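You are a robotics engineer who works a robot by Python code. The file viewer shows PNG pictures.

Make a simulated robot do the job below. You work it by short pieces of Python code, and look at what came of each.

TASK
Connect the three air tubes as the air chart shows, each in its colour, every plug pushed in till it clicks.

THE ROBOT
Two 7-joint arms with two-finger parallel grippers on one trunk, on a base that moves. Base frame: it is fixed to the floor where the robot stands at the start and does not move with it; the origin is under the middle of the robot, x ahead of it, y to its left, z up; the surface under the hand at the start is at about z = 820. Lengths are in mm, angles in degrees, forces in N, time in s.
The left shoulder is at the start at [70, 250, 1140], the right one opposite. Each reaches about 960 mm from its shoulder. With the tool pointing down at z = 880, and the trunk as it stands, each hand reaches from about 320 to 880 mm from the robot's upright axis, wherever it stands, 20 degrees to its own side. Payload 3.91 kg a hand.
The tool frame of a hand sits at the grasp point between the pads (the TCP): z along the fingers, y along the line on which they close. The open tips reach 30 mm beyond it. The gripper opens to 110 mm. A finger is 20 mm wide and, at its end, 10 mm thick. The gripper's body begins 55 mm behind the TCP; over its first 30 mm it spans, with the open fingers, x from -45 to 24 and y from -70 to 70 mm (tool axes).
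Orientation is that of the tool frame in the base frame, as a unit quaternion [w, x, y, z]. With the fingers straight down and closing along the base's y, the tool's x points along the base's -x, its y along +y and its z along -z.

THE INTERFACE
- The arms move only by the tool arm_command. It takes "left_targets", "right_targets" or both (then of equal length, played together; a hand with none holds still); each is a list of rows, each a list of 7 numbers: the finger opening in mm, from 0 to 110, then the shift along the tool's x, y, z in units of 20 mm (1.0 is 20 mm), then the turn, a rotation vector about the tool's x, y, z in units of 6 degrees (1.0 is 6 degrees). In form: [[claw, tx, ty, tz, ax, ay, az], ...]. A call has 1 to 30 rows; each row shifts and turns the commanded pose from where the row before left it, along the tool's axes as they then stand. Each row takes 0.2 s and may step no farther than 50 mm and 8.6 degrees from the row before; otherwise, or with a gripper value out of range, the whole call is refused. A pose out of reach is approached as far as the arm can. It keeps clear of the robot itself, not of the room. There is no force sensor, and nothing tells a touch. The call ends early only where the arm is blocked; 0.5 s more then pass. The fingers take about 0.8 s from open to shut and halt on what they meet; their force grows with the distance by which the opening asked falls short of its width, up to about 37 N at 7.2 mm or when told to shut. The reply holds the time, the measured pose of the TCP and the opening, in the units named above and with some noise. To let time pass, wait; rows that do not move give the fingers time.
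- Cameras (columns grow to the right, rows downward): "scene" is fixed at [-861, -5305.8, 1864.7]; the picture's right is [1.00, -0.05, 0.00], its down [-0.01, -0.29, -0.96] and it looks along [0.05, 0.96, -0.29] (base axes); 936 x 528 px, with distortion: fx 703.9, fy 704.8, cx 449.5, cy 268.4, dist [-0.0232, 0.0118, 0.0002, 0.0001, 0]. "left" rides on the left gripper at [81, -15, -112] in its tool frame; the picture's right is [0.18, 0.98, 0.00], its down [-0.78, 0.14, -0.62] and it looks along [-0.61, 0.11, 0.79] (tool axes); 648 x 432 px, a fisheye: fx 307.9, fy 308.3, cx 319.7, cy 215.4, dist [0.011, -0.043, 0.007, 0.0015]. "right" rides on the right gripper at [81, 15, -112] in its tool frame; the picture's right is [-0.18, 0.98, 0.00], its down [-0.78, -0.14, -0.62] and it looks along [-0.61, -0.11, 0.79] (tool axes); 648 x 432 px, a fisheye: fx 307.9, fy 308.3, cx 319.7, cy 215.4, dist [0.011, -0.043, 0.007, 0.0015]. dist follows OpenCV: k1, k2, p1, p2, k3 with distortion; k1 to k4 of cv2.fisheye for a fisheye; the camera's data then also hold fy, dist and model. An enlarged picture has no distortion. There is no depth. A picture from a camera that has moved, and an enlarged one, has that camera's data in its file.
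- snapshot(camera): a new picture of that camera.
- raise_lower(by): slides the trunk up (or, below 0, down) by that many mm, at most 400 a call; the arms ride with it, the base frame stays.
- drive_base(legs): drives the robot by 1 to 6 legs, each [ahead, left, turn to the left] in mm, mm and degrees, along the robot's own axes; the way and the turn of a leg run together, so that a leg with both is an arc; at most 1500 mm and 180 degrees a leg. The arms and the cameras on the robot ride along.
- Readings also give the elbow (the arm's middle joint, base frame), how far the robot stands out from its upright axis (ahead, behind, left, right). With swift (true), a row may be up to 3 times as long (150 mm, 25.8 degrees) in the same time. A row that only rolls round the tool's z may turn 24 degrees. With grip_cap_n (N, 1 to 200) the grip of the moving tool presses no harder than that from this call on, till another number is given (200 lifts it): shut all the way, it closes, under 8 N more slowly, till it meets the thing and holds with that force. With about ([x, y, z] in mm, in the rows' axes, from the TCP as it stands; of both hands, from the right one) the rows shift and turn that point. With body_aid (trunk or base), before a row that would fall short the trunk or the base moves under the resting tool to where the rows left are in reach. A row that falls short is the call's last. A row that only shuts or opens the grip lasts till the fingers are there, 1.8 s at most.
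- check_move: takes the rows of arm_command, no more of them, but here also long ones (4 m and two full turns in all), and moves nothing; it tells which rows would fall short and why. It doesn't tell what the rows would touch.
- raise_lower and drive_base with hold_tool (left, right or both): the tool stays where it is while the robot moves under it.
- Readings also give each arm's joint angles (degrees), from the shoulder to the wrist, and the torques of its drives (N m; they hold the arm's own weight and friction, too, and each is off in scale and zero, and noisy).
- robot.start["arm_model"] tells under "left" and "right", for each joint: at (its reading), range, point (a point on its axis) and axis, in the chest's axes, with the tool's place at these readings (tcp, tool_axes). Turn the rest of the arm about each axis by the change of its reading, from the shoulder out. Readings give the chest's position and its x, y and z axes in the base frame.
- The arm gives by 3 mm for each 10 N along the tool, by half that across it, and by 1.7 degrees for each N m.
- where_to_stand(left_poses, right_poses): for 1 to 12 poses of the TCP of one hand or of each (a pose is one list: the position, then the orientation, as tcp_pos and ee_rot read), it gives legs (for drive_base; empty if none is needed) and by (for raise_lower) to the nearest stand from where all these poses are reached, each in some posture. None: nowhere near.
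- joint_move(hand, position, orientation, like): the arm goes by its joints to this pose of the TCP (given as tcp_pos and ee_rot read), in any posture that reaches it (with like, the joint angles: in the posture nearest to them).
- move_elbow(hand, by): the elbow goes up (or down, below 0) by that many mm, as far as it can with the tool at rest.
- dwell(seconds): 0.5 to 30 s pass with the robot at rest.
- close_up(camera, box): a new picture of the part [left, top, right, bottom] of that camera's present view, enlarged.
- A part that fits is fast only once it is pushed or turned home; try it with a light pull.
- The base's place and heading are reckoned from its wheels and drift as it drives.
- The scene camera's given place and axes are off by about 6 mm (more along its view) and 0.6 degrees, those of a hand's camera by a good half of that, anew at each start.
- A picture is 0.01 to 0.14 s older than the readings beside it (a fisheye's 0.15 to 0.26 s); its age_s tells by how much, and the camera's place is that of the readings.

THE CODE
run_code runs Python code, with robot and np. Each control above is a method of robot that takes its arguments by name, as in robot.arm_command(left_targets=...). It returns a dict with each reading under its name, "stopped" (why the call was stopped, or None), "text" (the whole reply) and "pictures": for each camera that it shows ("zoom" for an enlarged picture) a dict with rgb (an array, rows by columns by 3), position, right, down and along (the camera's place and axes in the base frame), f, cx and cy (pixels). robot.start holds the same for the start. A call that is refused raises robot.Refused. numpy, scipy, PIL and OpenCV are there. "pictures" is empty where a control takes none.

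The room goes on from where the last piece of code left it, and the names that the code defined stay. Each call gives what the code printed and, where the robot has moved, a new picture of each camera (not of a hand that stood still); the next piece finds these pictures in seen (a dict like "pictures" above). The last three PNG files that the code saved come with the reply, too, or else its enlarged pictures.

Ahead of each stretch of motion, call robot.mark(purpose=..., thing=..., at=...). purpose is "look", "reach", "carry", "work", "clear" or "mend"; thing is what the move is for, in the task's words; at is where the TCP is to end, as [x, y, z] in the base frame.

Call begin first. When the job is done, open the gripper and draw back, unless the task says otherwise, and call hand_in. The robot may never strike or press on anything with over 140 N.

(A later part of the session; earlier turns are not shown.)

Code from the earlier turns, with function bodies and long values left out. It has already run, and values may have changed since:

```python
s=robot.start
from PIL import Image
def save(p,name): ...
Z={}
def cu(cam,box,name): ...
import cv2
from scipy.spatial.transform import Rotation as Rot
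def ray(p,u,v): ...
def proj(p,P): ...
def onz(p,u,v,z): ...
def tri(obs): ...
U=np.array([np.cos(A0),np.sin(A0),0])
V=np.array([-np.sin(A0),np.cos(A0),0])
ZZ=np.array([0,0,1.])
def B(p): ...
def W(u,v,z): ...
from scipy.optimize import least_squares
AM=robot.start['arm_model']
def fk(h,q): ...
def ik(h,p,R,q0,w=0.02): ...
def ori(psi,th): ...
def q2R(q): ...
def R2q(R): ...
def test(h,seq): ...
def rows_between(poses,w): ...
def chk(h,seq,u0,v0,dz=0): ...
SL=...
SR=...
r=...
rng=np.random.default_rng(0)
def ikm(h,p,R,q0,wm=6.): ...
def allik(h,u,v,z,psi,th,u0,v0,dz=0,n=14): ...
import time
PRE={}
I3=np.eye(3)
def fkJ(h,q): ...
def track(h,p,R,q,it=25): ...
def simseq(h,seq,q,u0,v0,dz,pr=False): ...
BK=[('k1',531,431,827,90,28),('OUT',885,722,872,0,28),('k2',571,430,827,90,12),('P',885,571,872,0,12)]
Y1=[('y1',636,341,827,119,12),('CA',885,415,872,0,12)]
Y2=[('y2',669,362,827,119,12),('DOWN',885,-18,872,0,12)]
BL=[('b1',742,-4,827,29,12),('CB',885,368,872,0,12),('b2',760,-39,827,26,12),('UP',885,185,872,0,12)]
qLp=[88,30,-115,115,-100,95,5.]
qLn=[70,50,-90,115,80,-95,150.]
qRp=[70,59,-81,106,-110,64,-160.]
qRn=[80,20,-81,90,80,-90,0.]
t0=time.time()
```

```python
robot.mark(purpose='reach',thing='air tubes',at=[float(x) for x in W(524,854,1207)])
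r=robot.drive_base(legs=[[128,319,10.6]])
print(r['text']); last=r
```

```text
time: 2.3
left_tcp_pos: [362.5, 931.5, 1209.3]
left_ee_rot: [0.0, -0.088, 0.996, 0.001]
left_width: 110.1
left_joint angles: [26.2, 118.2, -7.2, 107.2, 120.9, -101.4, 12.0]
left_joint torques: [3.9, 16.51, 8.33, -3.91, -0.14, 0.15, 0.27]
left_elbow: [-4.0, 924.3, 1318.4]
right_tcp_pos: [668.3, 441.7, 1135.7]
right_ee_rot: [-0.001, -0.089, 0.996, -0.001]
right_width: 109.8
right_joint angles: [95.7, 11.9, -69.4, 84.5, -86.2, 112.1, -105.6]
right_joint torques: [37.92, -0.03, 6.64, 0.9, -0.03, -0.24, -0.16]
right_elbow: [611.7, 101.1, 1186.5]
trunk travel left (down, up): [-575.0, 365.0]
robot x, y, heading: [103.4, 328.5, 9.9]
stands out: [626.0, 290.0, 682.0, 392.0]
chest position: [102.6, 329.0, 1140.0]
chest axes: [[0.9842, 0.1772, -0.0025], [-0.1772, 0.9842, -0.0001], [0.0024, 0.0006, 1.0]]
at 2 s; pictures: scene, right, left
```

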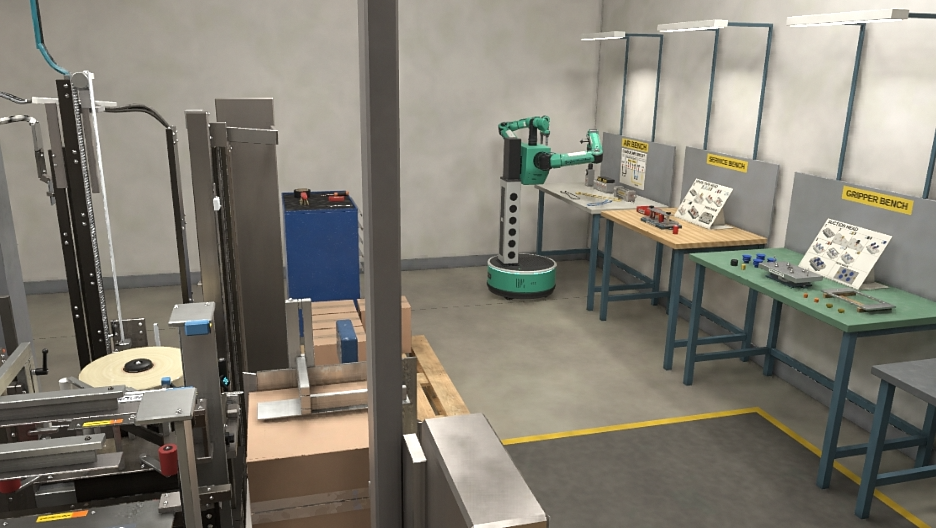

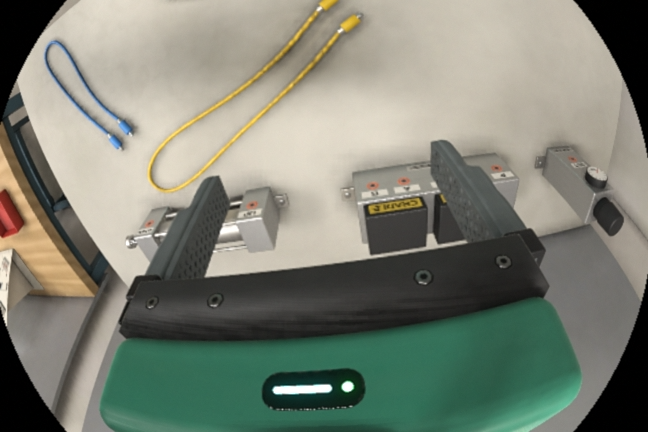

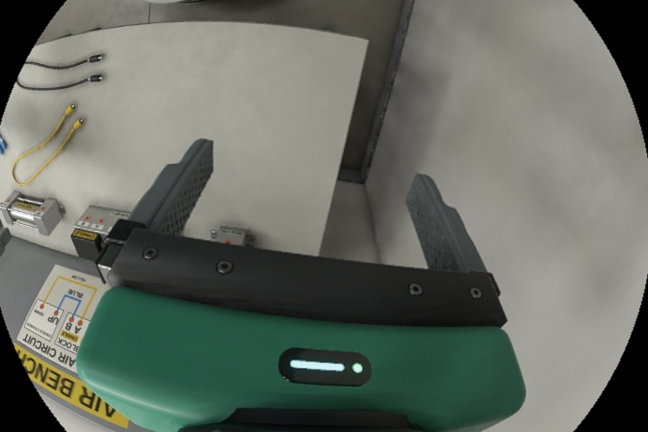

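```python
def camtool(r,h,p):
    Rt=q2R(r[h+'_ee_rot']); pt=np.array(r[h+'_tcp_pos'])
    return Rt.T@(p['position']-pt), Rt.T@np.c_[p['right'],p['down'],p['along']]
for h in('left','right'):
    a,b=camtool(last,h,seen[h]); print(h,a,(b*1000).ravel())
    a,b=camtool(s,h,s['pictures'][h]); print(h,a,(b*1000).ravel())
A1={h:seen[h] for h in seen}; rA1=last
cu('right',[340,140,530,230],'ra1')
cu('right',[120,160,290,260],'ra2')
cu('right',[530,135,630,245],'ra3')
```

```text
left [  81.59  -15.41 -111.25] [ 178.76 -776.51 -604.33  983.88  141.97  108.55    1.53 -613.98  789.32]
left [  82.52  -14.9  -111.44] [ 176.3  -775.27 -606.58  984.3   139.2   108.3     0.45 -616.15  787.59]
right [  82.52   14.62 -112.35] [-179.17 -774.94 -606.22  983.82 -142.79 -108.39   -2.57 -615.83  787.98]
right [  78.73   15.27 -113.37] [-177.7  -774.47 -607.08  984.1  -141.33 -107.92   -2.32 -616.67  787.2 ]
ra1 (648, 648, 3) 836.0 -55.4 426.0
ra2 (648, 648, 3) 960.5 741.0 344.2
ra3 (648, 648, 3) 669.9 -549.7 424.4
at 2 s; pictures: ra1.png, ra2.png, ra3.png
```

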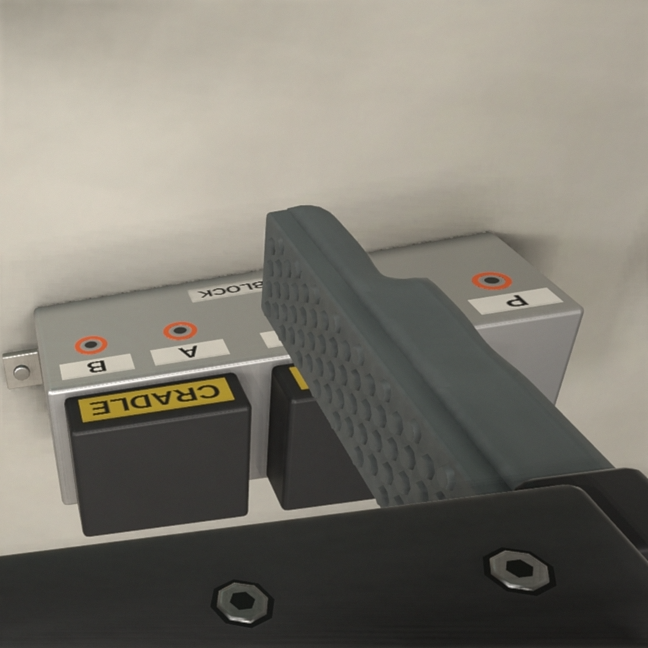

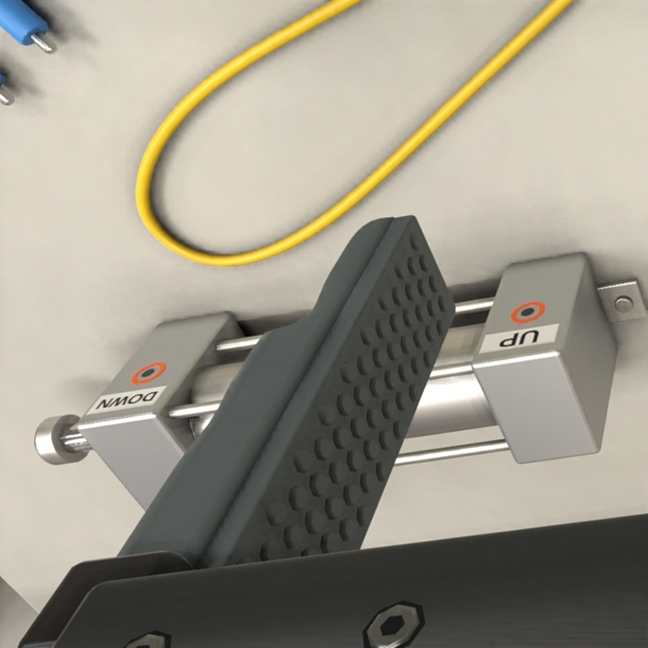

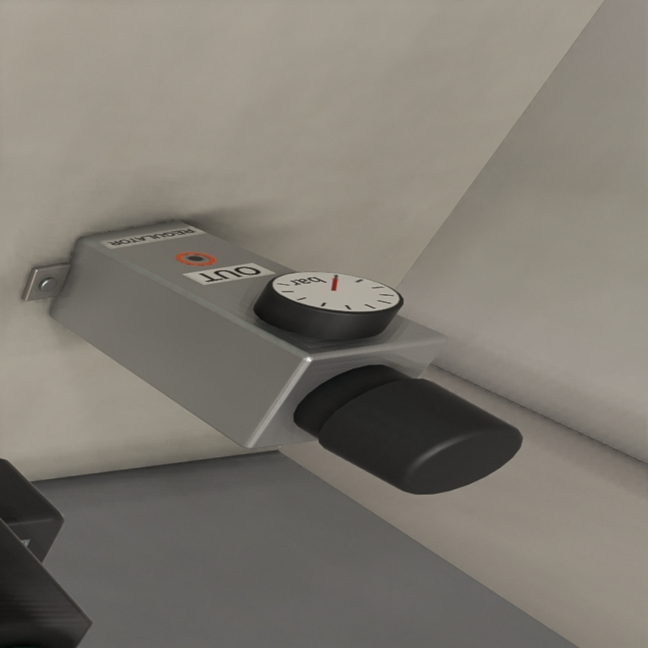

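```python
def sheet(names,out,cols=2,size=None):
    ims=[np.asarray(Z[n]['rgb']).astype('uint8') for n in names]
    h=max(i.shape[0] for i in ims);w=max(i.shape[1] for i in ims); rows=(len(ims)+cols-1)//cols
    S=np.zeros((rows*h,cols*w,3),'uint8')
    for k,i in enumerate(ims): S[(k//cols)*h:(k//cols)*h+i.shape[0],(k%cols)*w:(k%cols)*w+i.shape[1]]=i
    Image.fromarray(S).save(out)
def cq(cam,box,name):
    r=robot.close_up(camera=cam,box=[float(x) for x in box]); z=r['pictures']['zoom']; z['cam']=cam; Z[name]=z; return z
cq('right',[180,160,250,230],'fr1');cq('right',[405,125,475,195],'fr2')
cq('left',[170,125,240,195],'fl1');cq('left',[385,160,455,230],'fl2')
cq('right',[135,260,235,340],'sr1');cq('right',[410,230,520,310],'sr2')
cq('left',[135,220,245,300],'sl1');cq('left',[400,250,490,330],'sl2')
sheet(['fr1','fr2'],'a.png');sheet(['fl1','fl2'],'b.png');sheet(['sr1','sr2','sl1','sl2'],'c.png')
```

```text
at 2 s; pictures: a.png, b.png, c.png
```

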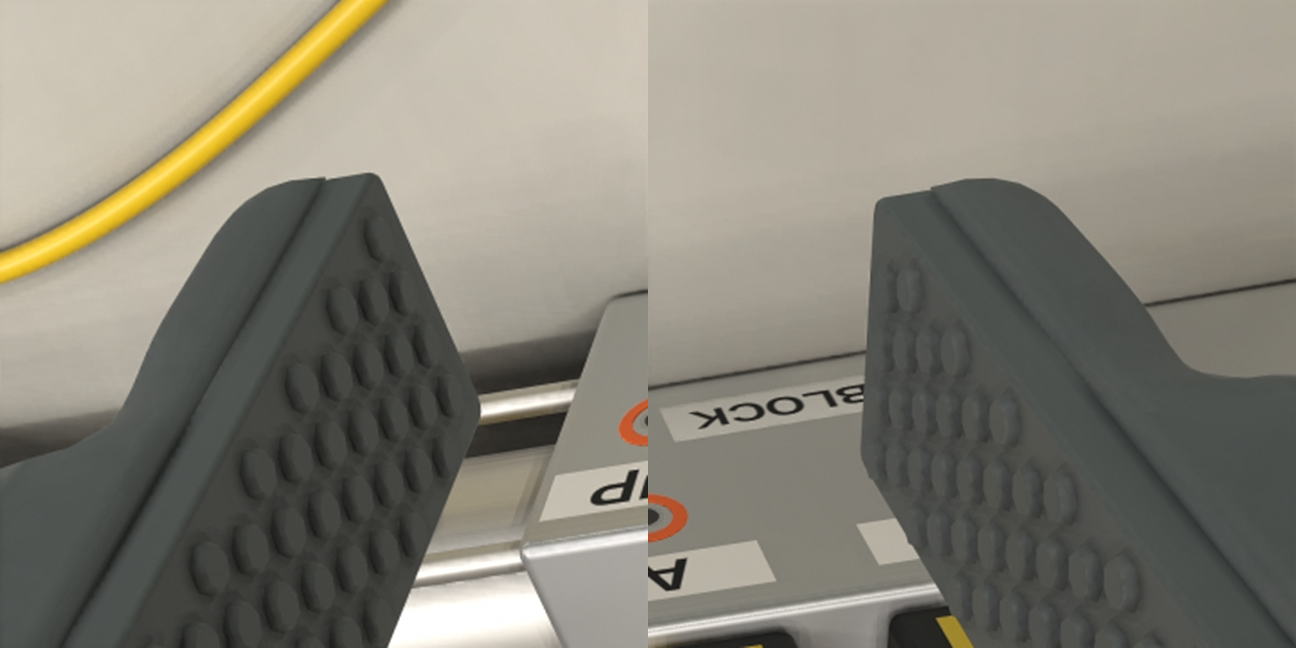

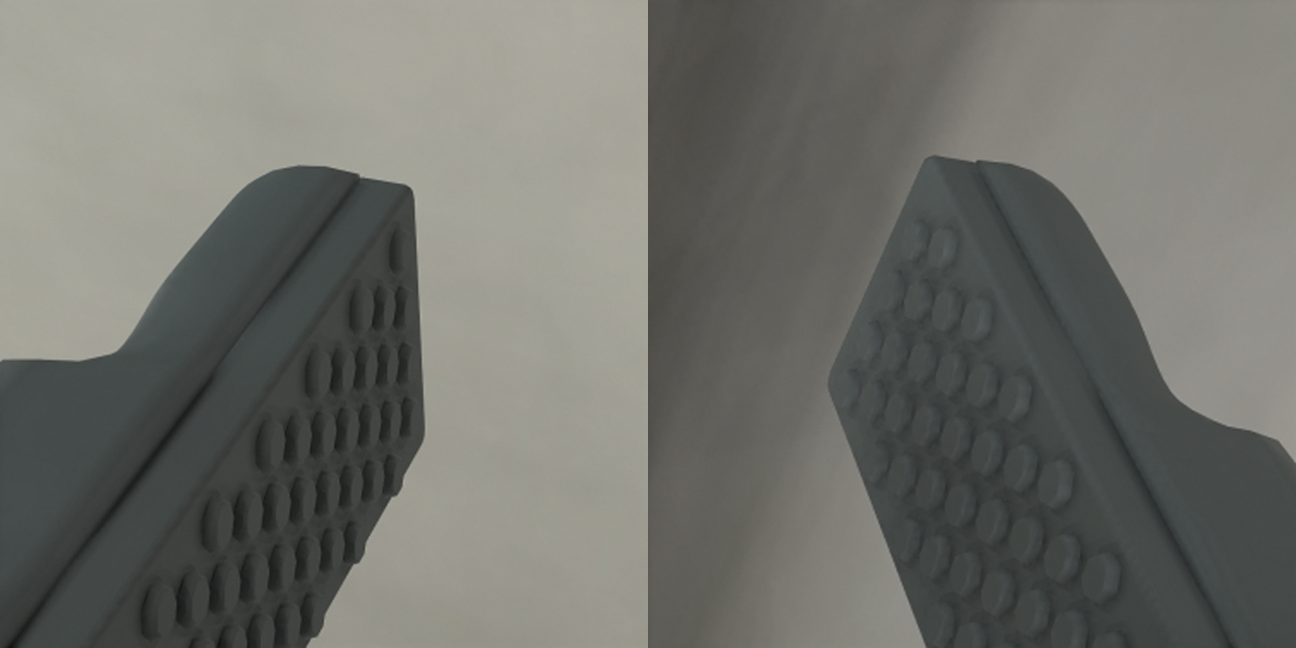

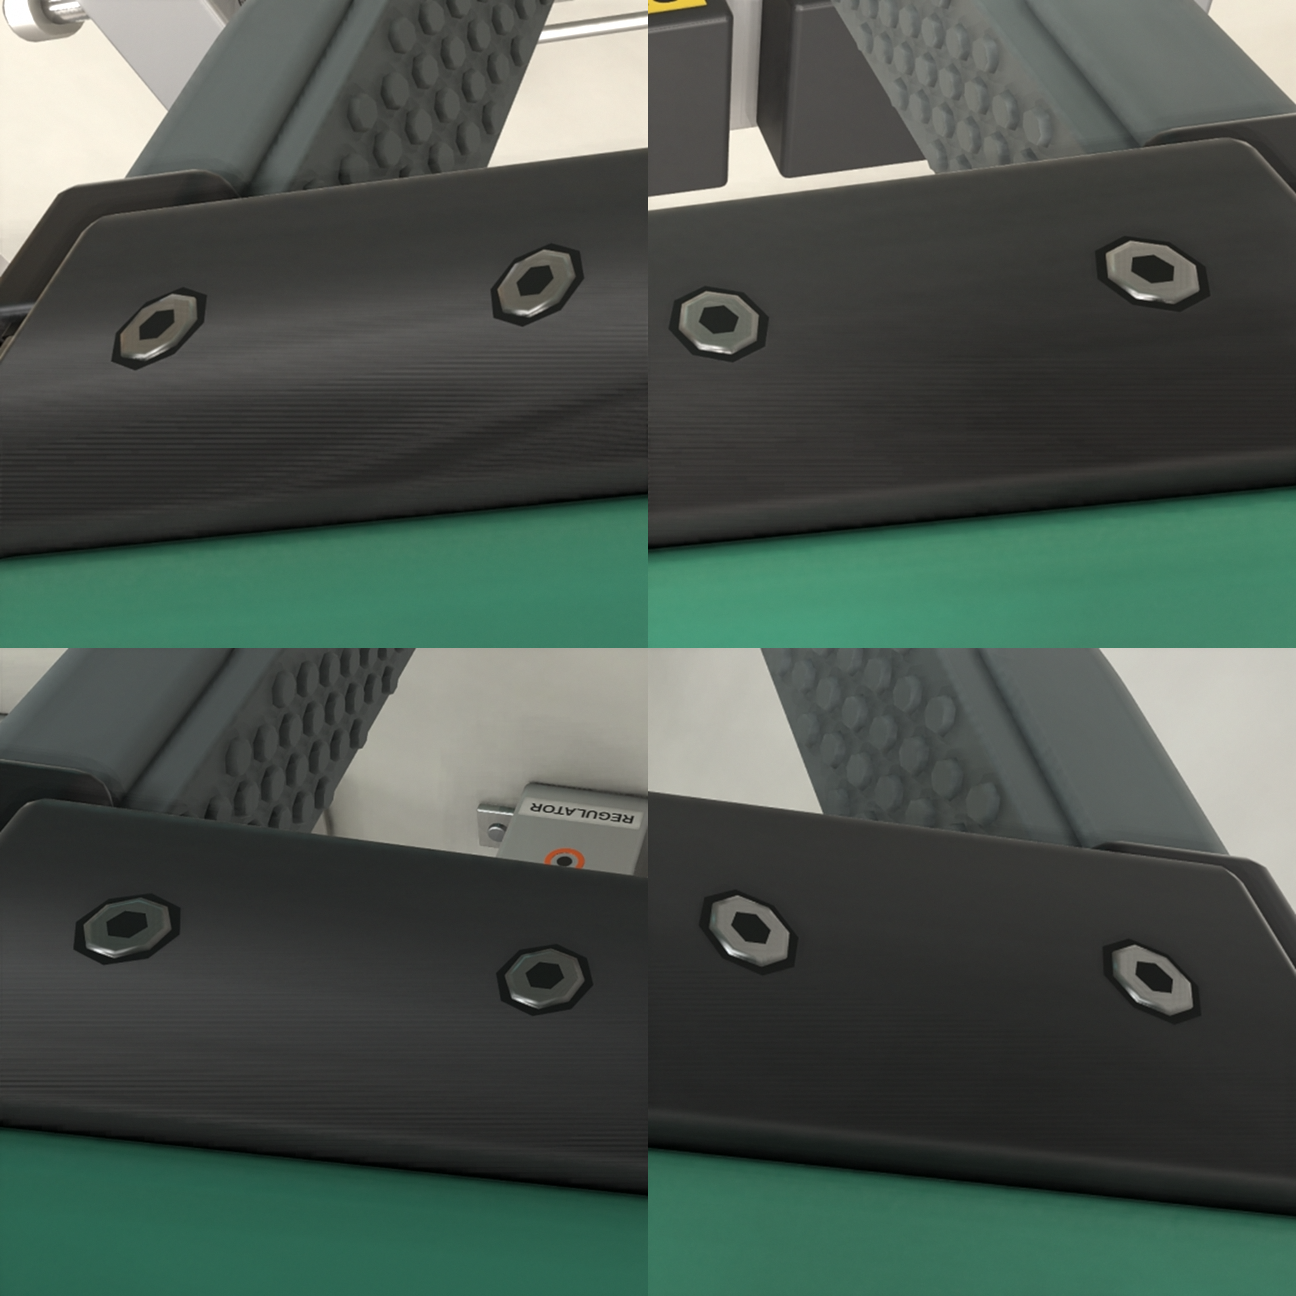

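```python
cq('left',[75,45,115,95],'la_k');cq('left',[55,95,95,135],'la_y');cq('left',[0,190,125,245],'la_v')
cq('right',[305,0,375,40],'ra_y');cq('right',[95,110,145,160],'ra_b')
cq('right',[360,165,420,200],'ra_c');cq('right',[480,150,520,185],'ra_p');cq('right',[235,190,270,220],'ra_up');cq('right',[135,205,170,235],'ra_dn');cq('right',[555,145,590,175],'ra_o')
sheet(['la_k','la_y','la_v','ra_y'],'a.png');sheet(['ra_b','ra_c','ra_p','ra_up','ra_dn','ra_o'],'b.png',3)
for n in ['la_k','la_y','la_v','ra_y','ra_b','ra_c','ra_p','ra_up','ra_dn','ra_o']: print(n,Z[n]['f'])
```

```text
la_k 1600.9
la_y 1716.5
la_v 582.1
ra_y 2328.1
ra_b 2083.9
ra_c 2417.3
ra_p 2417.3
ra_up 2417.3
ra_dn 2417.3
ra_o 2158.3
at 2 s; pictures: a.png, b.png
```

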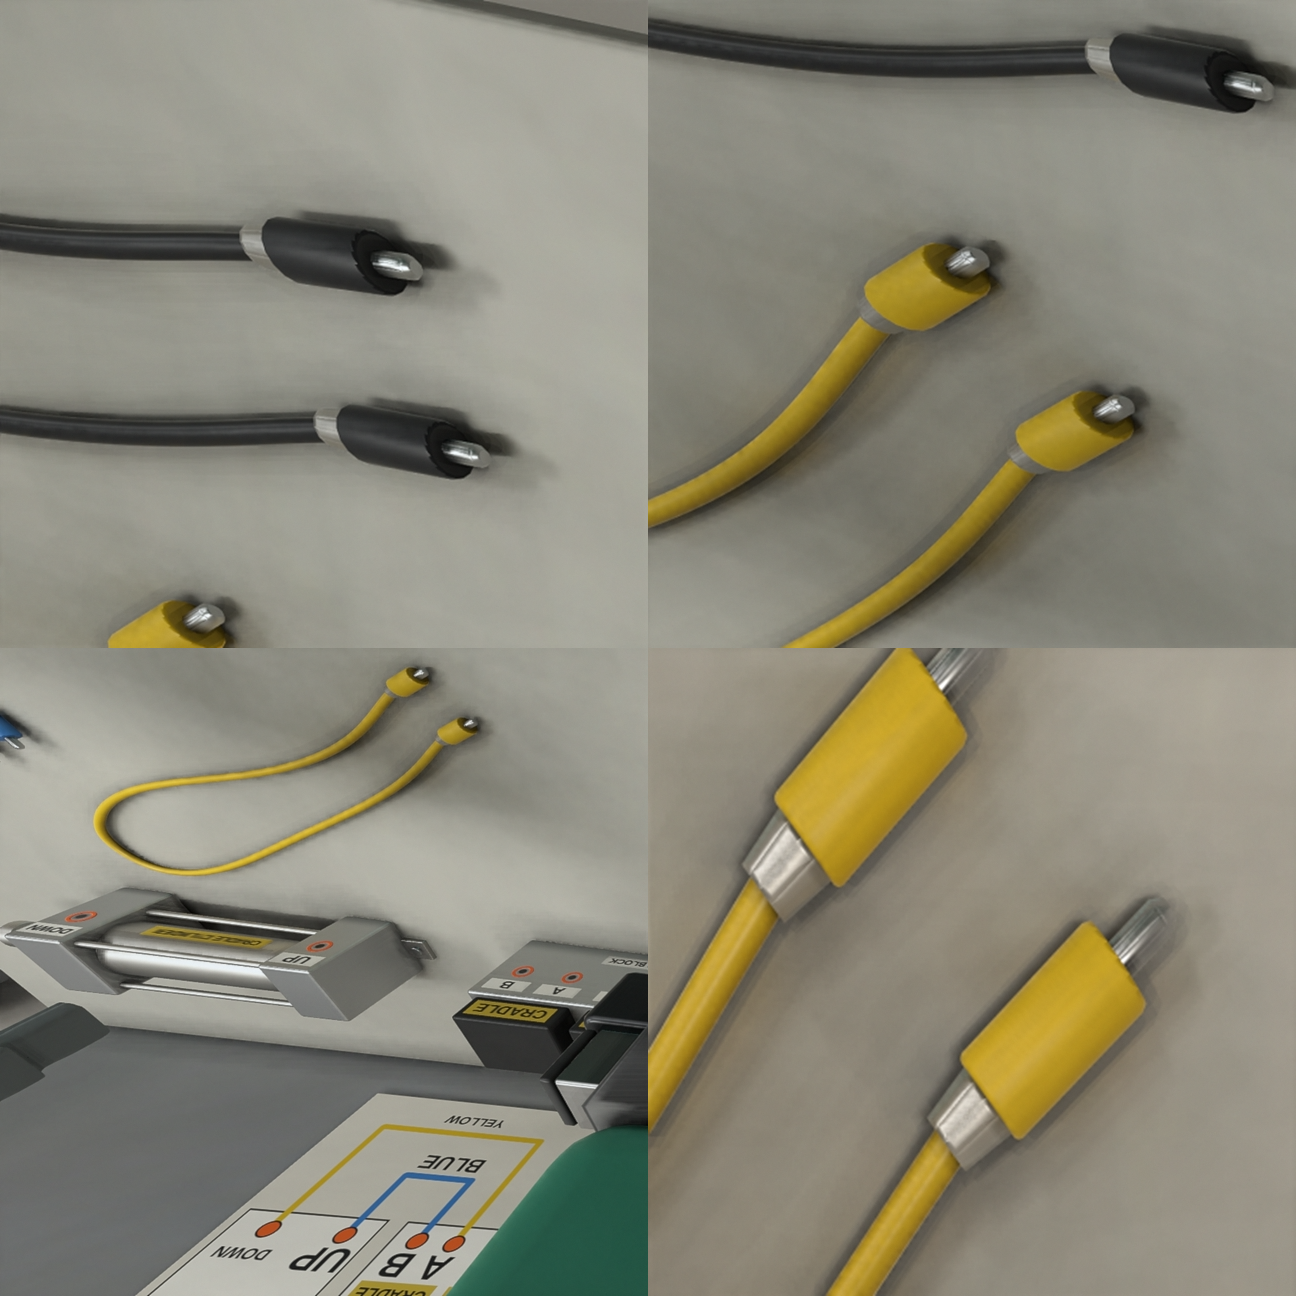

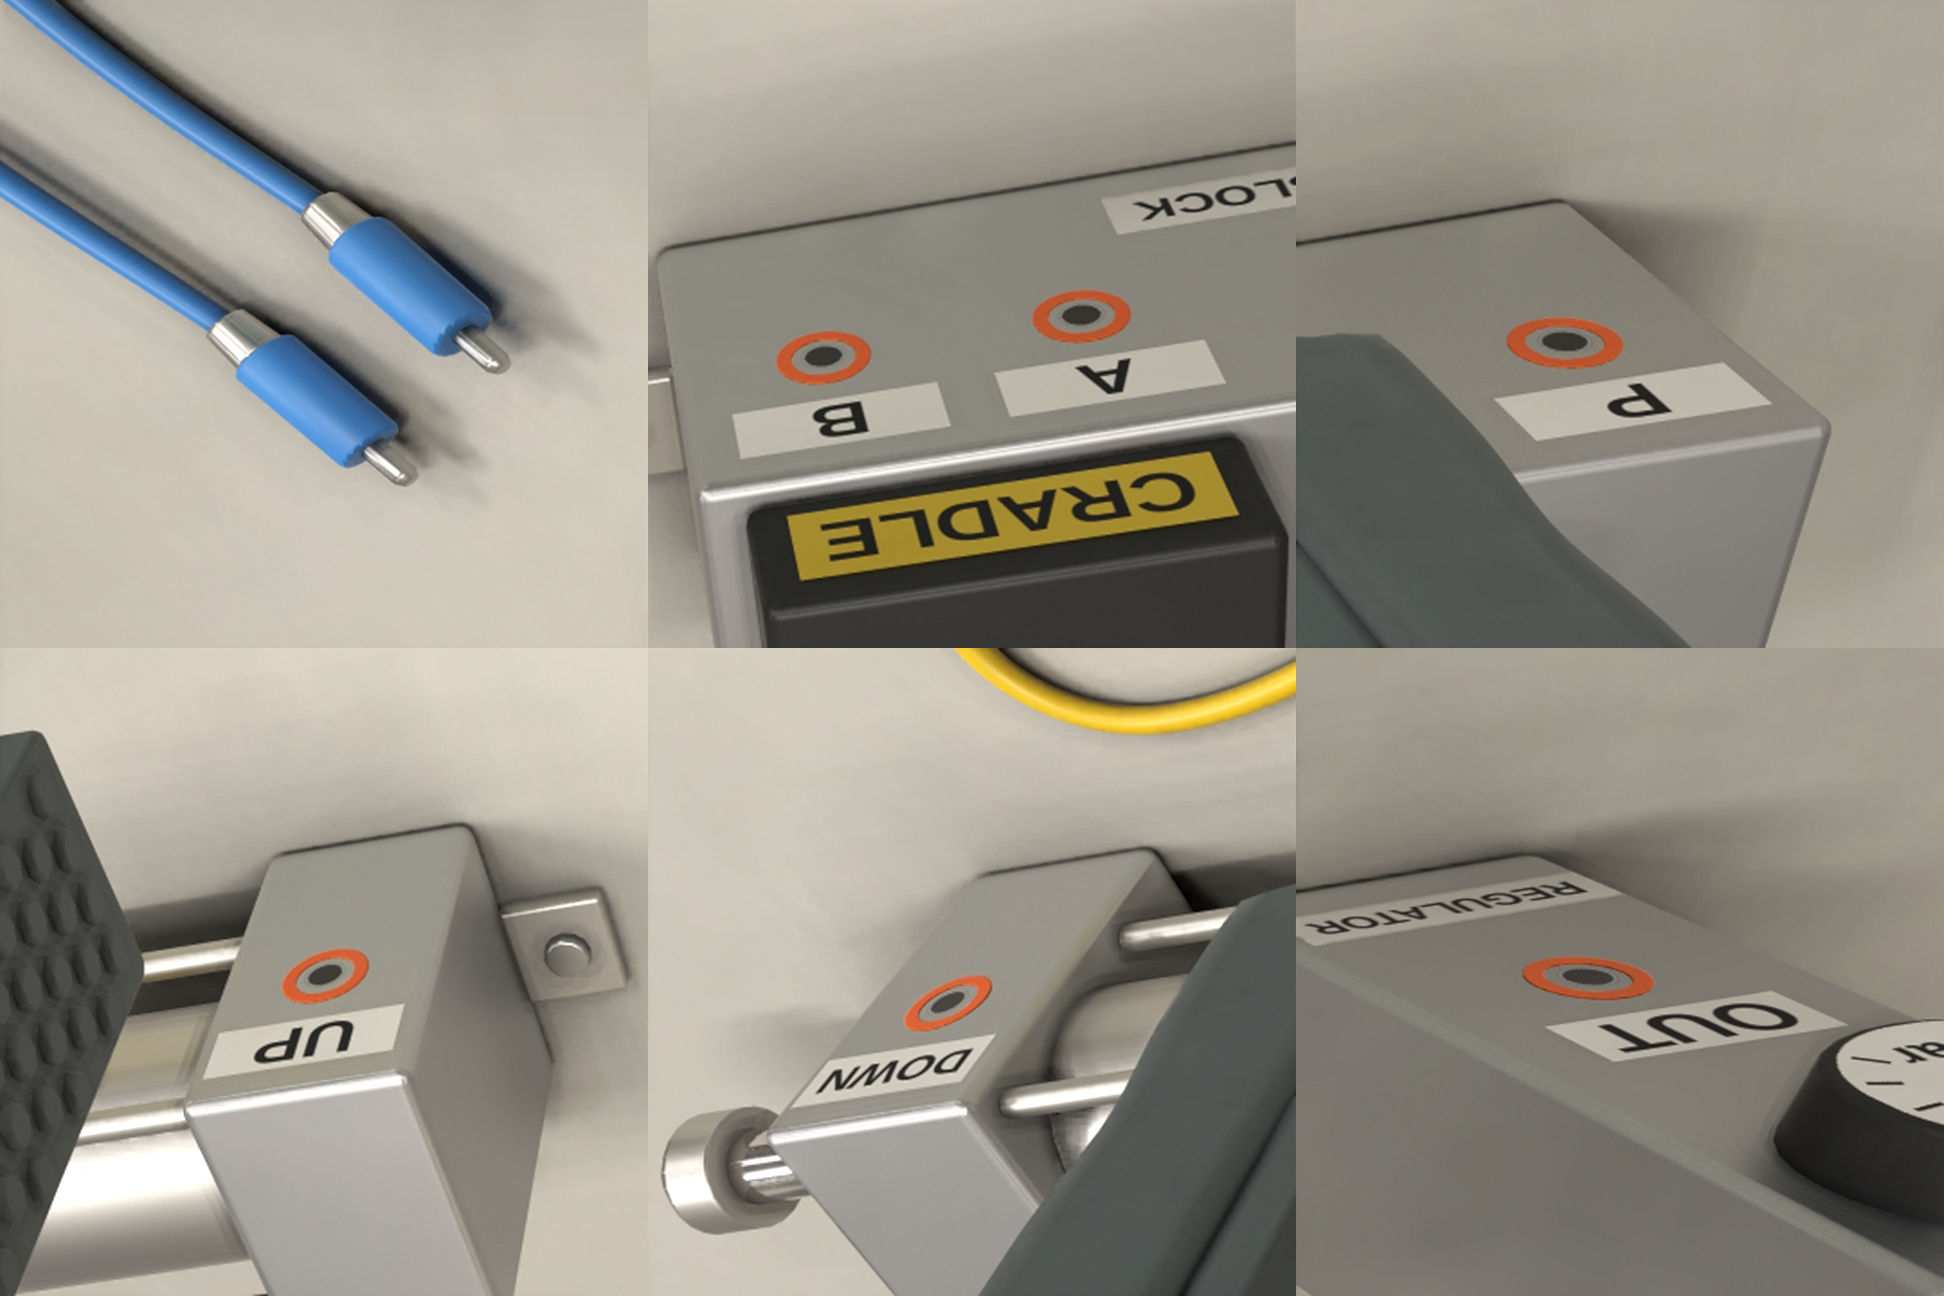

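```python
from scipy import ndimage as ndi
def score(rgb,col):
    a=np.asarray(rgb,float); r,g,b=a[...,0],a[...,1],a[...,2]; S=r+g+b+30
    if col=='o': return (r-g)/S*1.0, 0.11
    if col=='y': return ((r+g)/2-b)/S, 0.17
    if col=='b': return (b-r)/S, 0.10
    if col=='k': return -(r+g+b)/3, -75
def hull(p,u,v,col,rad=120,op=0,thr=None):
    sc,t=score(p['rgb'],col); t=t if thr is None else thr
    sc=ndi.gaussian_filter(sc,0.6)
    u0_,v0_=max(0,int(u-rad)),max(0,int(v-rad)); sub=sc[v0_:int(v+rad),u0_:int(u+rad)]
    k=4; big=cv2.resize(sub,None,fx=k,fy=k,interpolation=cv2.INTER_LINEAR); m=big>t
    if op: 
        m=ndi.binary_fill_holes(m); m=cv2.morphologyEx(m.astype('uint8'),cv2.MORPH_OPEN,cv2.getStructuringElement(cv2.MORPH_ELLIPSE,(op*k+1,op*k+1)))>0
    m=ndi.binary_fill_holes(m); lab,n=ndi.label(m)
    if n==0: return None
    cs=np.array(ndi.center_of_mass(m,lab,range(1,n+1)))[:,::-1]; ar=ndi.sum(m,lab,range(1,n+1))
    cs=(cs+.5)/k-.5+[u0_,v0_]; d=np.linalg.norm(cs-[u,v],axis=1)+1e3*(ar<max(ar)*0.2); i=np.argmin(d)
    ys,xs=np.nonzero(lab==i+1); H=cv2.convexHull(np.c_[xs,ys].astype('float32'))[:,0]
    return (H+.5)/k-.5+[u0_,v0_]
def cen(H):
    M=cv2.moments(H.astype('float32')); return np.array([M['m10']/M['m00'],M['m01']/M['m00']])
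# nominal mounts
def mount(h):
    sg=-1 if h=='left' else 1
    a=np.array([-0.6055,-sg*0.1089,0.7884]); a/=np.linalg.norm(a); r_=np.array([-sg*0.177,0.9842,0]); r_-=a*(a@r_); r_/=np.linalg.norm(r_)
    return np.array([81.,sg*14.6,-112.]),np.c_[r_,np.cross(a,r_),a]
MN={h:mount(h) for h in('left','right')}
def camR(p):
    M=np.c_[p['right'],p['down'],p['along']]; u_,_,vt=np.linalg.svd(M); return u_@vt
def toolpose(p,h):
    Rt=camR(p)@MN[h][1].T; return np.array(p['position'])-Rt@MN[h][0],Rt
def dircam(p,u,v):
    q=dict(p); q.update(right=I3[0],down=I3[1],along=I3[2]); return ray(q,u,v)[1]
OBS=[]  # (hand, epoch, tool pos, tool R, dir in camera, name, sigma rad, label)
def addobs(h,n,uv,name,sig=1.0,ep=1):
    p=Z[n]; pt,Rt=toolpose(p,h); OBS.append((h,ep,pt,Rt,dircam(p,*uv),name,np.hypot(sig/p['f'],0.0004),n))
for n,h,ep,L_ in [('r2','right',0,[('P',574,517),('CA',440,550),('CB',404,558)]),('r4','right',0,[('UP',481,295)]),
   ('ra_c','right',1,[('CB',176,357),('CA',434,316)]),('ra_p','right',1,[('P',269,343)]),('ra_up','right',1,[('UP',325,327)]),('ra_dn','right',1,[('DOWN',300,355)]),('ra_o','right',1,[('OUT',292,330)]),
   ('la_v','left',1,[('DOWN',81,269),('UP',319,298),('CB',523,323),('CA',572,329)])]:
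    for name,u,v in L_:
        c=cen(hull(Z[n],u,v,'o',rad=int(Z[n]['f']/30)+14)); print(n,name,c); addobs(h,n,c,name,0.5,ep)
addobs('left','sl1',(565,861.5-648),'OUT',1.5)
for n,h,ep,L_ in [('r1','right',0,[('b1',365,305,'b'),('b2',215,427,'b')]),('ra_b','right',1,[('b1',410,285,'b'),('b2',317,400,'b')]),
   ('l1','left',0,[('y1',170,467,'y'),('y2',245,553,'y'),('k1',416,150,'k'),('k2',423,281,'k')]),('la_y','left',1,[('y1',278,287,'y'),('y2',426,431,'y')]),('la_k','left',1,[('k1',335,256,'k'),('k2',404,442,'k')]),
   ('ra_y','right',1,[('y2',404,382,'y')]),('r2','right',0,[('y1',431,366,'y'),('y2',441,393,'y')])]:
    for name,u,v,col in L_:
        c=cen(hull(Z[n],u,v,col,rad=int(Z[n]['f']/16)+14,op=(9 if col=='k' else 0))); print(n,name,c); addobs(h,n,c,name,1.0 if col!='k' else 2.5,ep)
TOBS=[]
for h,n,uv,name in [('right','fr1',(375,171),('f',1,-1)),('right','fr1',(482,410),('f',-1,-1)),('right','fr2',(227,199),('f',1,1)),('right','fr2',(213,464),('f',-1,1)),
  ('left','fl1',(413,186),('f',1,-1)),('left','fl1',(425,440),('f',-1,-1)),('left','fl2',(282,153),('f',1,1)),('left','fl2',(178,384),('f',-1,1)),
  ('right','sr1',(157,324.5),('s',1,-1)),('right','sr1',(535.5,280.5),('s',0,-1)),('right','sr2',(70,319),('s',0,1)),('right','sr2',(504.5,270),('s',1,1)),
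  ('left','sl1',(127,277),('s',1,-1)),('left','sl1',(545,328),('s',0,-1)),('left','sl2',(103,280),('s',0,1)),('left','sl2',(506,329),('s',1,1))]:
    TOBS.append((h,dircam(Z[n],*uv),name,(2.5 if name[0]=='f' else 1.2)/Z[n]['f']))
PT={'OUT':W(900,722,872),'P':W(900,571,872),'CA':W(900,415,872),'CB':W(900,368,872),'UP':W(900,185,872),'DOWN':W(900,-18,872),'b1':W(742,-4,827),'b2':W(760,-39,827),'y1':W(636,341,827),'y2':W(669,362,827),'k1':W(531,431,827),'k2':W(571,430,827)}
CAL={h:np.zeros(6) for h in MN}
def camtrue(h,c=None):
    c=CAL[h] if c is None else c
    return MN[h][0]+c[:3],MN[h][1]@cv2.Rodrigues(np.radians(c[3:]))[0]
def BA(pr=True):
    names=[n for n in PT if any(o[5]==n for o in OBS)]
    x0=np.r_[CAL['left'],CAL['right'],0,0,0, 10,55,30, 22,25,50,-62, np.concatenate([PT[n] for n in names])]
    def f(x):
        C={'left':camtrue('left',x[:6]),'right':camtrue('right',x[6:12])}; Rb=cv2.Rodrigues(np.array([0,0,np.radians(x[14])]))[0]; g=x[15:22]; P=dict(zip(names,x[22:].reshape(-1,3))); res=[]
        for h,ep,pt,Rt,d,name,sg,_ in OBS:
            X=P[name] if ep else Rb@P[name]+[x[12],x[13],0]
            c=C[h][1].T@(Rt.T@(X-pt)-C[h][0]); dist=np.linalg.norm(c); res.append((c/dist-d)/np.hypot(sg,0.12/dist))
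        for h,d,nm,sg in TOBS:
            X=np.array([nm[1]*g[0],nm[2]*g[1],g[2]]) if nm[0]=='f' else np.array([g[3],nm[2]*g[4+nm[1]],g[6]])
            c=C[h][1].T@(X-C[h][0]); res.append((c/np.linalg.norm(c)-d)/sg)
        pri=np.r_[x[:3]/3.5,x[3:6]/.4,x[6:9]/3.5,x[9:12]/.4,x[12:14]/6,x[14]/.5,(g[0]-10)/1,(g[1]-55.2)/.5,(g[2]-30)/.7]
        return np.r_[np.concatenate(res),pri]
    so=least_squares(f,x0,loss='soft_l1',f_scale=2); x=so.x; sd=np.sqrt(np.diag(np.linalg.pinv(so.jac.T@so.jac)))
    CAL['left']=x[:6];CAL['right']=x[6:12]
    for i,n in enumerate(names): PT[n]=x[22+3*i:25+3*i]
    if pr:
        print('left',x[:6],sd[:6]);print('right',x[6:12],sd[6:12]);print('base',x[12:15],'geom',x[15:22])
        for i,n in enumerate(names): print(n,B(PT[n]),sd[22+3*i:25+3*i])
        e=np.linalg.norm(so.fun[:3*(len(OBS)+len(TOBS))].reshape(-1,3),axis=1)
        print('res',[(o[7],o[5],round(v,1)) for o,v in zip(OBS,e) if v>2],'rms',np.sqrt(np.mean(e**2)),'tool',np.round(e[len(OBS):],1))
BA()
```

```text
r2 P [573.96 514.58]
r2 CA [440.28 549.06]
r2 CB [403.95 558.38]
r4 UP [480.23 294.58]
ra_c CB [175.19 357.32]
ra_c CA [433.19 315.94]
ra_p P [268.53 342.58]
ra_up UP [324.85 327.72]
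ra_dn DOWN [299.5  355.07]
ra_o OUT [291.72 329.69]
la_v DOWN [ 80.59 268.34]
la_v UP [319.35 297.92]
la_v CB [522.33 323.11]
la_v CA [571.61 329.27]
r1 b1 [364.38 306.19]
r1 b2 [215.48 427.86]
ra_b b1 [412.26 284.57]
ra_b b2 [316.83 398.24]
l1 y1 [170.26 467.25]
l1 y2 [244.68 553.12]
l1 k1 [422.7  145.69]
l1 k2 [430.26 276.16]
la_y y1 [279.11 286.64]
la_y y2 [426.04 430.75]
la_k k1 [348.8  253.31]
la_k k2 [418.42 438.75]
ra_y y2 [405.32 381.26]
r2 y1 [430.44 365.54]
r2 y2 [440.17 390.86]
left [ 1.38  2.56 -0.48 -0.62  0.04 -0.27] [0.81 0.22 1.32 0.17 0.06 0.04]
right [-2.79 -3.49  5.15  0.17  0.    0.02] [0.8  0.25 1.29 0.21 0.09 0.05]
base [ 2.38 -1.27  0.51] geom [  9.76  55.39  29.85  23.24  25.22  45.98 -62.98]
OUT [901.67 723.73 871.79] [1.4  0.84 1.87]
P [904.39 555.05 868.41] [2.17 2.32 3.73]
CA [903.35 401.03 870.53] [1.36 0.47 2.07]
CB [903.68 354.97 870.21] [1.39 0.44 2.13]
UP [904.77 172.54 869.36] [1.33 0.73 1.94]
DOWN [905.95 -28.14 868.36] [3.09 3.33 3.93]
b1 [738.34 -12.58 826.86] [1.32 0.96 1.61]
b2 [755.91 -47.76 825.99] [1.37 1.01 1.63]
y1 [644.67 339.18 826.66] [1.41 0.81 2.04]
y2 [679.02 359.66 826.25] [1.26 0.38 1.7 ]
k1 [537.77 431.83 827.08] [1.47 1.08 2.75]
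k2 [578.18 431.63 826.94] [1.58 1.07 2.76]
res [] rms 0.4413973066631945 tool [0.2 0.6 0.7 0.5 0.5 0.2 0.4 0.5 0.9 0.6 0.9 0.2 0.3 0.3 0.1 0.2]
at 2 s; pictures: none, as the robot has not moved
```

```python
OBS=[o for o in OBS if o[5] not in('k1','k2')]
for n,ep,nm,uv in [('l1',0,'k1',(416,150)),('l1',0,'k2',(423.5,281)),('la_k',1,'k1',(335,256)),('la_k',1,'k2',(404,442))]: addobs('left',n,uv,nm,2.0,ep)
BA(False)
RB=np.c_[U,V,ZZ]
def oriW(psi,th): return RB@ori(psi,th)
def fl(a): return [float(x) for x in a]
def chest(r): return np.array(r['chest position']),np.array(r['chest axes']).T
def likefor(h,p,R,q0):
    c,Rc=chest(last); return track(h,Rc.T@(p-c),Rc.T@R,q0,80)
Rg=oriW(30.5,12); pg=PT['b1']-Rg[:,2]*(25+130)
q,e,m,el=likefor('right',pg,Rg,qRn); print(q,e,m,el,B(pg))
robot.mark(purpose='reach',thing='blue tube plug',at=fl(PT['b1']-Rg[:,2]*25))
r=robot.joint_move(hand='right',position=fl(pg),orientation=fl(R2q(Rg)),like=fl(q)); last=r
print(r['text'])
```

```text
[ 95.06  65.3  -92.39 112.4   89.38 -79.81  16.44] 3.26540580689313e-13 31.60077201487435 [ 251.11 -607.17   15.44] [710.57 -28.93 978.47]
time: 7.6
left_tcp_pos: [363.0, 931.8, 1206.6]
left_ee_rot: [-0.001, -0.089, 0.996, -0.001]
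left_width: 110.1
left_joint angles: [26.1, 117.9, -7.3, 107.0, 120.7, -101.4, 11.8]
left_joint torques: [5.14, 17.84, 8.85, -3.6, -0.06, 0.03, 0.29]
left_elbow: [-1.2, 924.3, 1317.9]
right_tcp_pos: [703.6, 102.1, 978.5]
right_ee_rot: [0.097, -0.348, 0.932, 0.037]
right_width: 109.8
right_joint angles: [92.7, 65.9, -89.3, 112.7, 88.9, -80.9, 16.3]
right_joint torques: [25.0, -0.47, 7.24, 0.24, -0.17, 0.31, -0.3]
right_elbow: [453.9, -222.9, 1149.6]
trunk travel left (down, up): [-575.0, 365.0]
robot x, y, heading: [103.4, 328.5, 9.9]
stands out: [601.0, 290.0, 683.0, 680.0]
chest position: [102.4, 329.1, 1140.0]
chest axes: [[0.9842, 0.177, -0.0024], [-0.177, 0.9842, -0.0004], [0.0023, 0.0008, 1.0]]
at 8 s; pictures: scene, right
```

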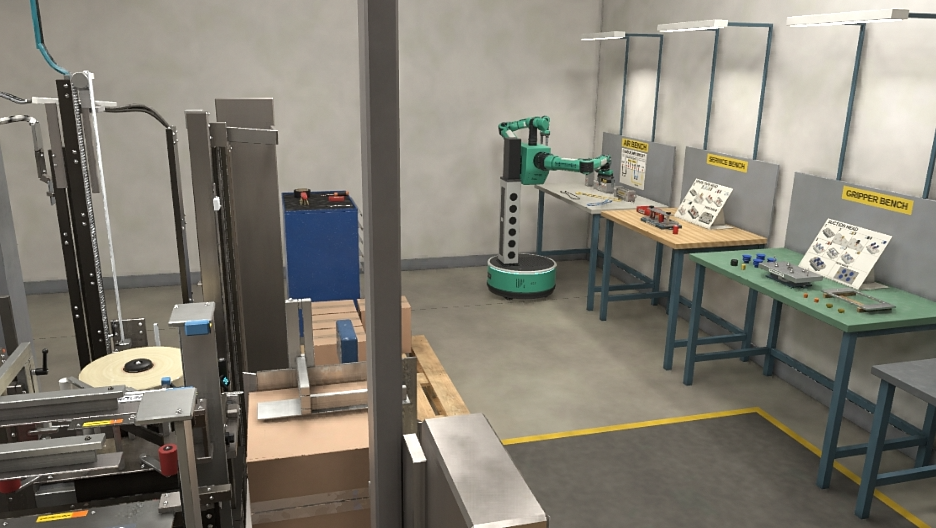

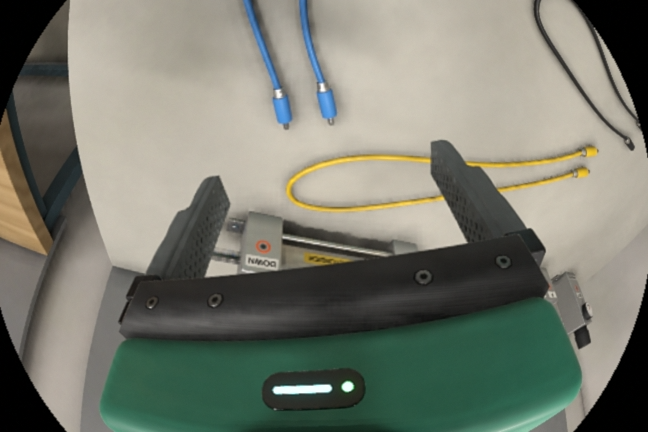

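```python
def tp(p,h):
    pt,Rt=toolpose(p,h); c,Rc=camtrue(h); q=dict(p); M=Rt@Rc
    q.update(position=pt+Rt@c,right=M[:,0],down=M[:,1],along=M[:,2]); return q
FULL={}
def fresh(h):
    FULL[h]=robot.snapshot(camera=h)['pictures'][h]; return toolpose(FULL[h],h)
def look(h,P,half,name):
    u,v=proj(tp(FULL[h],h),P); box=[max(0,u-half),max(0,v-half),min(648,u+half),min(432,v+half)]
    z=cq(h,box,name); return tp(z,h)
def obsring(h,name,tag,sig=0.5):
    n=tag+'_'+name; z=look(h,PT[name],30,n); uv=proj(z,PT[name]); D=np.linalg.norm(PT[name]-z['position'])
    H=hull(z,*uv,'o',rad=int(z['f']*18/D)+20); c=cen(H); print(n,'pred',uv,'got',c); addobs(h,n,c,name,sig); return n
def obsplug(h,name,col,tag):
    n=tag+'_'+name; z=look(h,PT[name],34,n); uv=proj(z,PT[name]); D=np.linalg.norm(PT[name]-z['position'])
    H=hull(z,*uv,col,rad=int(z['f']*24/D)+20); c=cen(H); print(n,'pred',uv,'got',c); addobs(h,n,c,name,1.5); return n
pt,Rt=fresh('right'); print(pt,pg,np.degrees(Rot.from_matrix(Rg.T@Rt).as_rotvec()))
ns=[obsring('right','DOWN','rb'),obsplug('right','b1','b','rb'),obsplug('right','b2','b','rb'),obsplug('right','y1','y','rb'),obsplug('right','y2','y','rb')]
sheet(ns,'a.png',3); BA()
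```

```text
[705.66 102.   978.75] [703.76 102.28 978.47] [0.03 0.02 0.26]
rb_DOWN pred [331.92 317.75] got [356.57 335.82]
rb_b1 pred [321.77 341.2 ] got [343.23 367.29]
rb_b2 pred [338.47 344.92] got [361.93 372.52]
rb_y1 pred [246.18 359.63] got [247.52 362.77]
rb_y2 pred [255.28 353.03] got [261.11 356.8 ]
left [ 3.16  2.47 -3.02 -0.72 -0.01 -0.28] [0.76 0.22 1.31 0.1  0.05 0.03]
right [-1.06 -3.49  2.65  0.08  0.1   0.02] [0.71 0.23 1.25 0.1  0.06 0.05]
base [ 1.42 -1.27  0.4 ] geom [  9.94  56.4   29.78  24.22  25.52  46.52 -65.04]
OUT [899.6  723.42 876.03] [0.98 0.77 1.31]
P [901.19 553.95 874.39] [1.71 2.2  3.02]
CA [901.11 401.37 875.18] [0.88 0.43 1.38]
CB [901.37 355.48 874.99] [0.88 0.4  1.4 ]
UP [902.38 174.07 874.38] [0.67 0.5  1.09]
DOWN [903.4  -24.95 873.73] [0.59 0.6  1.03]
b1 [737.5  -10.54 831.25] [0.71 0.57 1.09]
b2 [755.09 -45.49 830.51] [0.74 0.58 1.14]
y1 [643.36 339.92 830.62] [0.79 0.67 1.15]
y2 [677.76 360.12 830.31] [0.81 0.37 1.16]
k1 [537.15 430.63 833.4 ] [1.04 0.96 2.05]
k2 [577.4  430.4  833.82] [1.11 0.94 2.04]
res [] rms 0.6177374987967695 tool [0.3 0.6 1.  0.8 0.5 0.1 0.5 0.5 0.8 0.6 1.  0.4 0.3 0.2 0.1 0.3]
at 8 s; pictures: a.png
```

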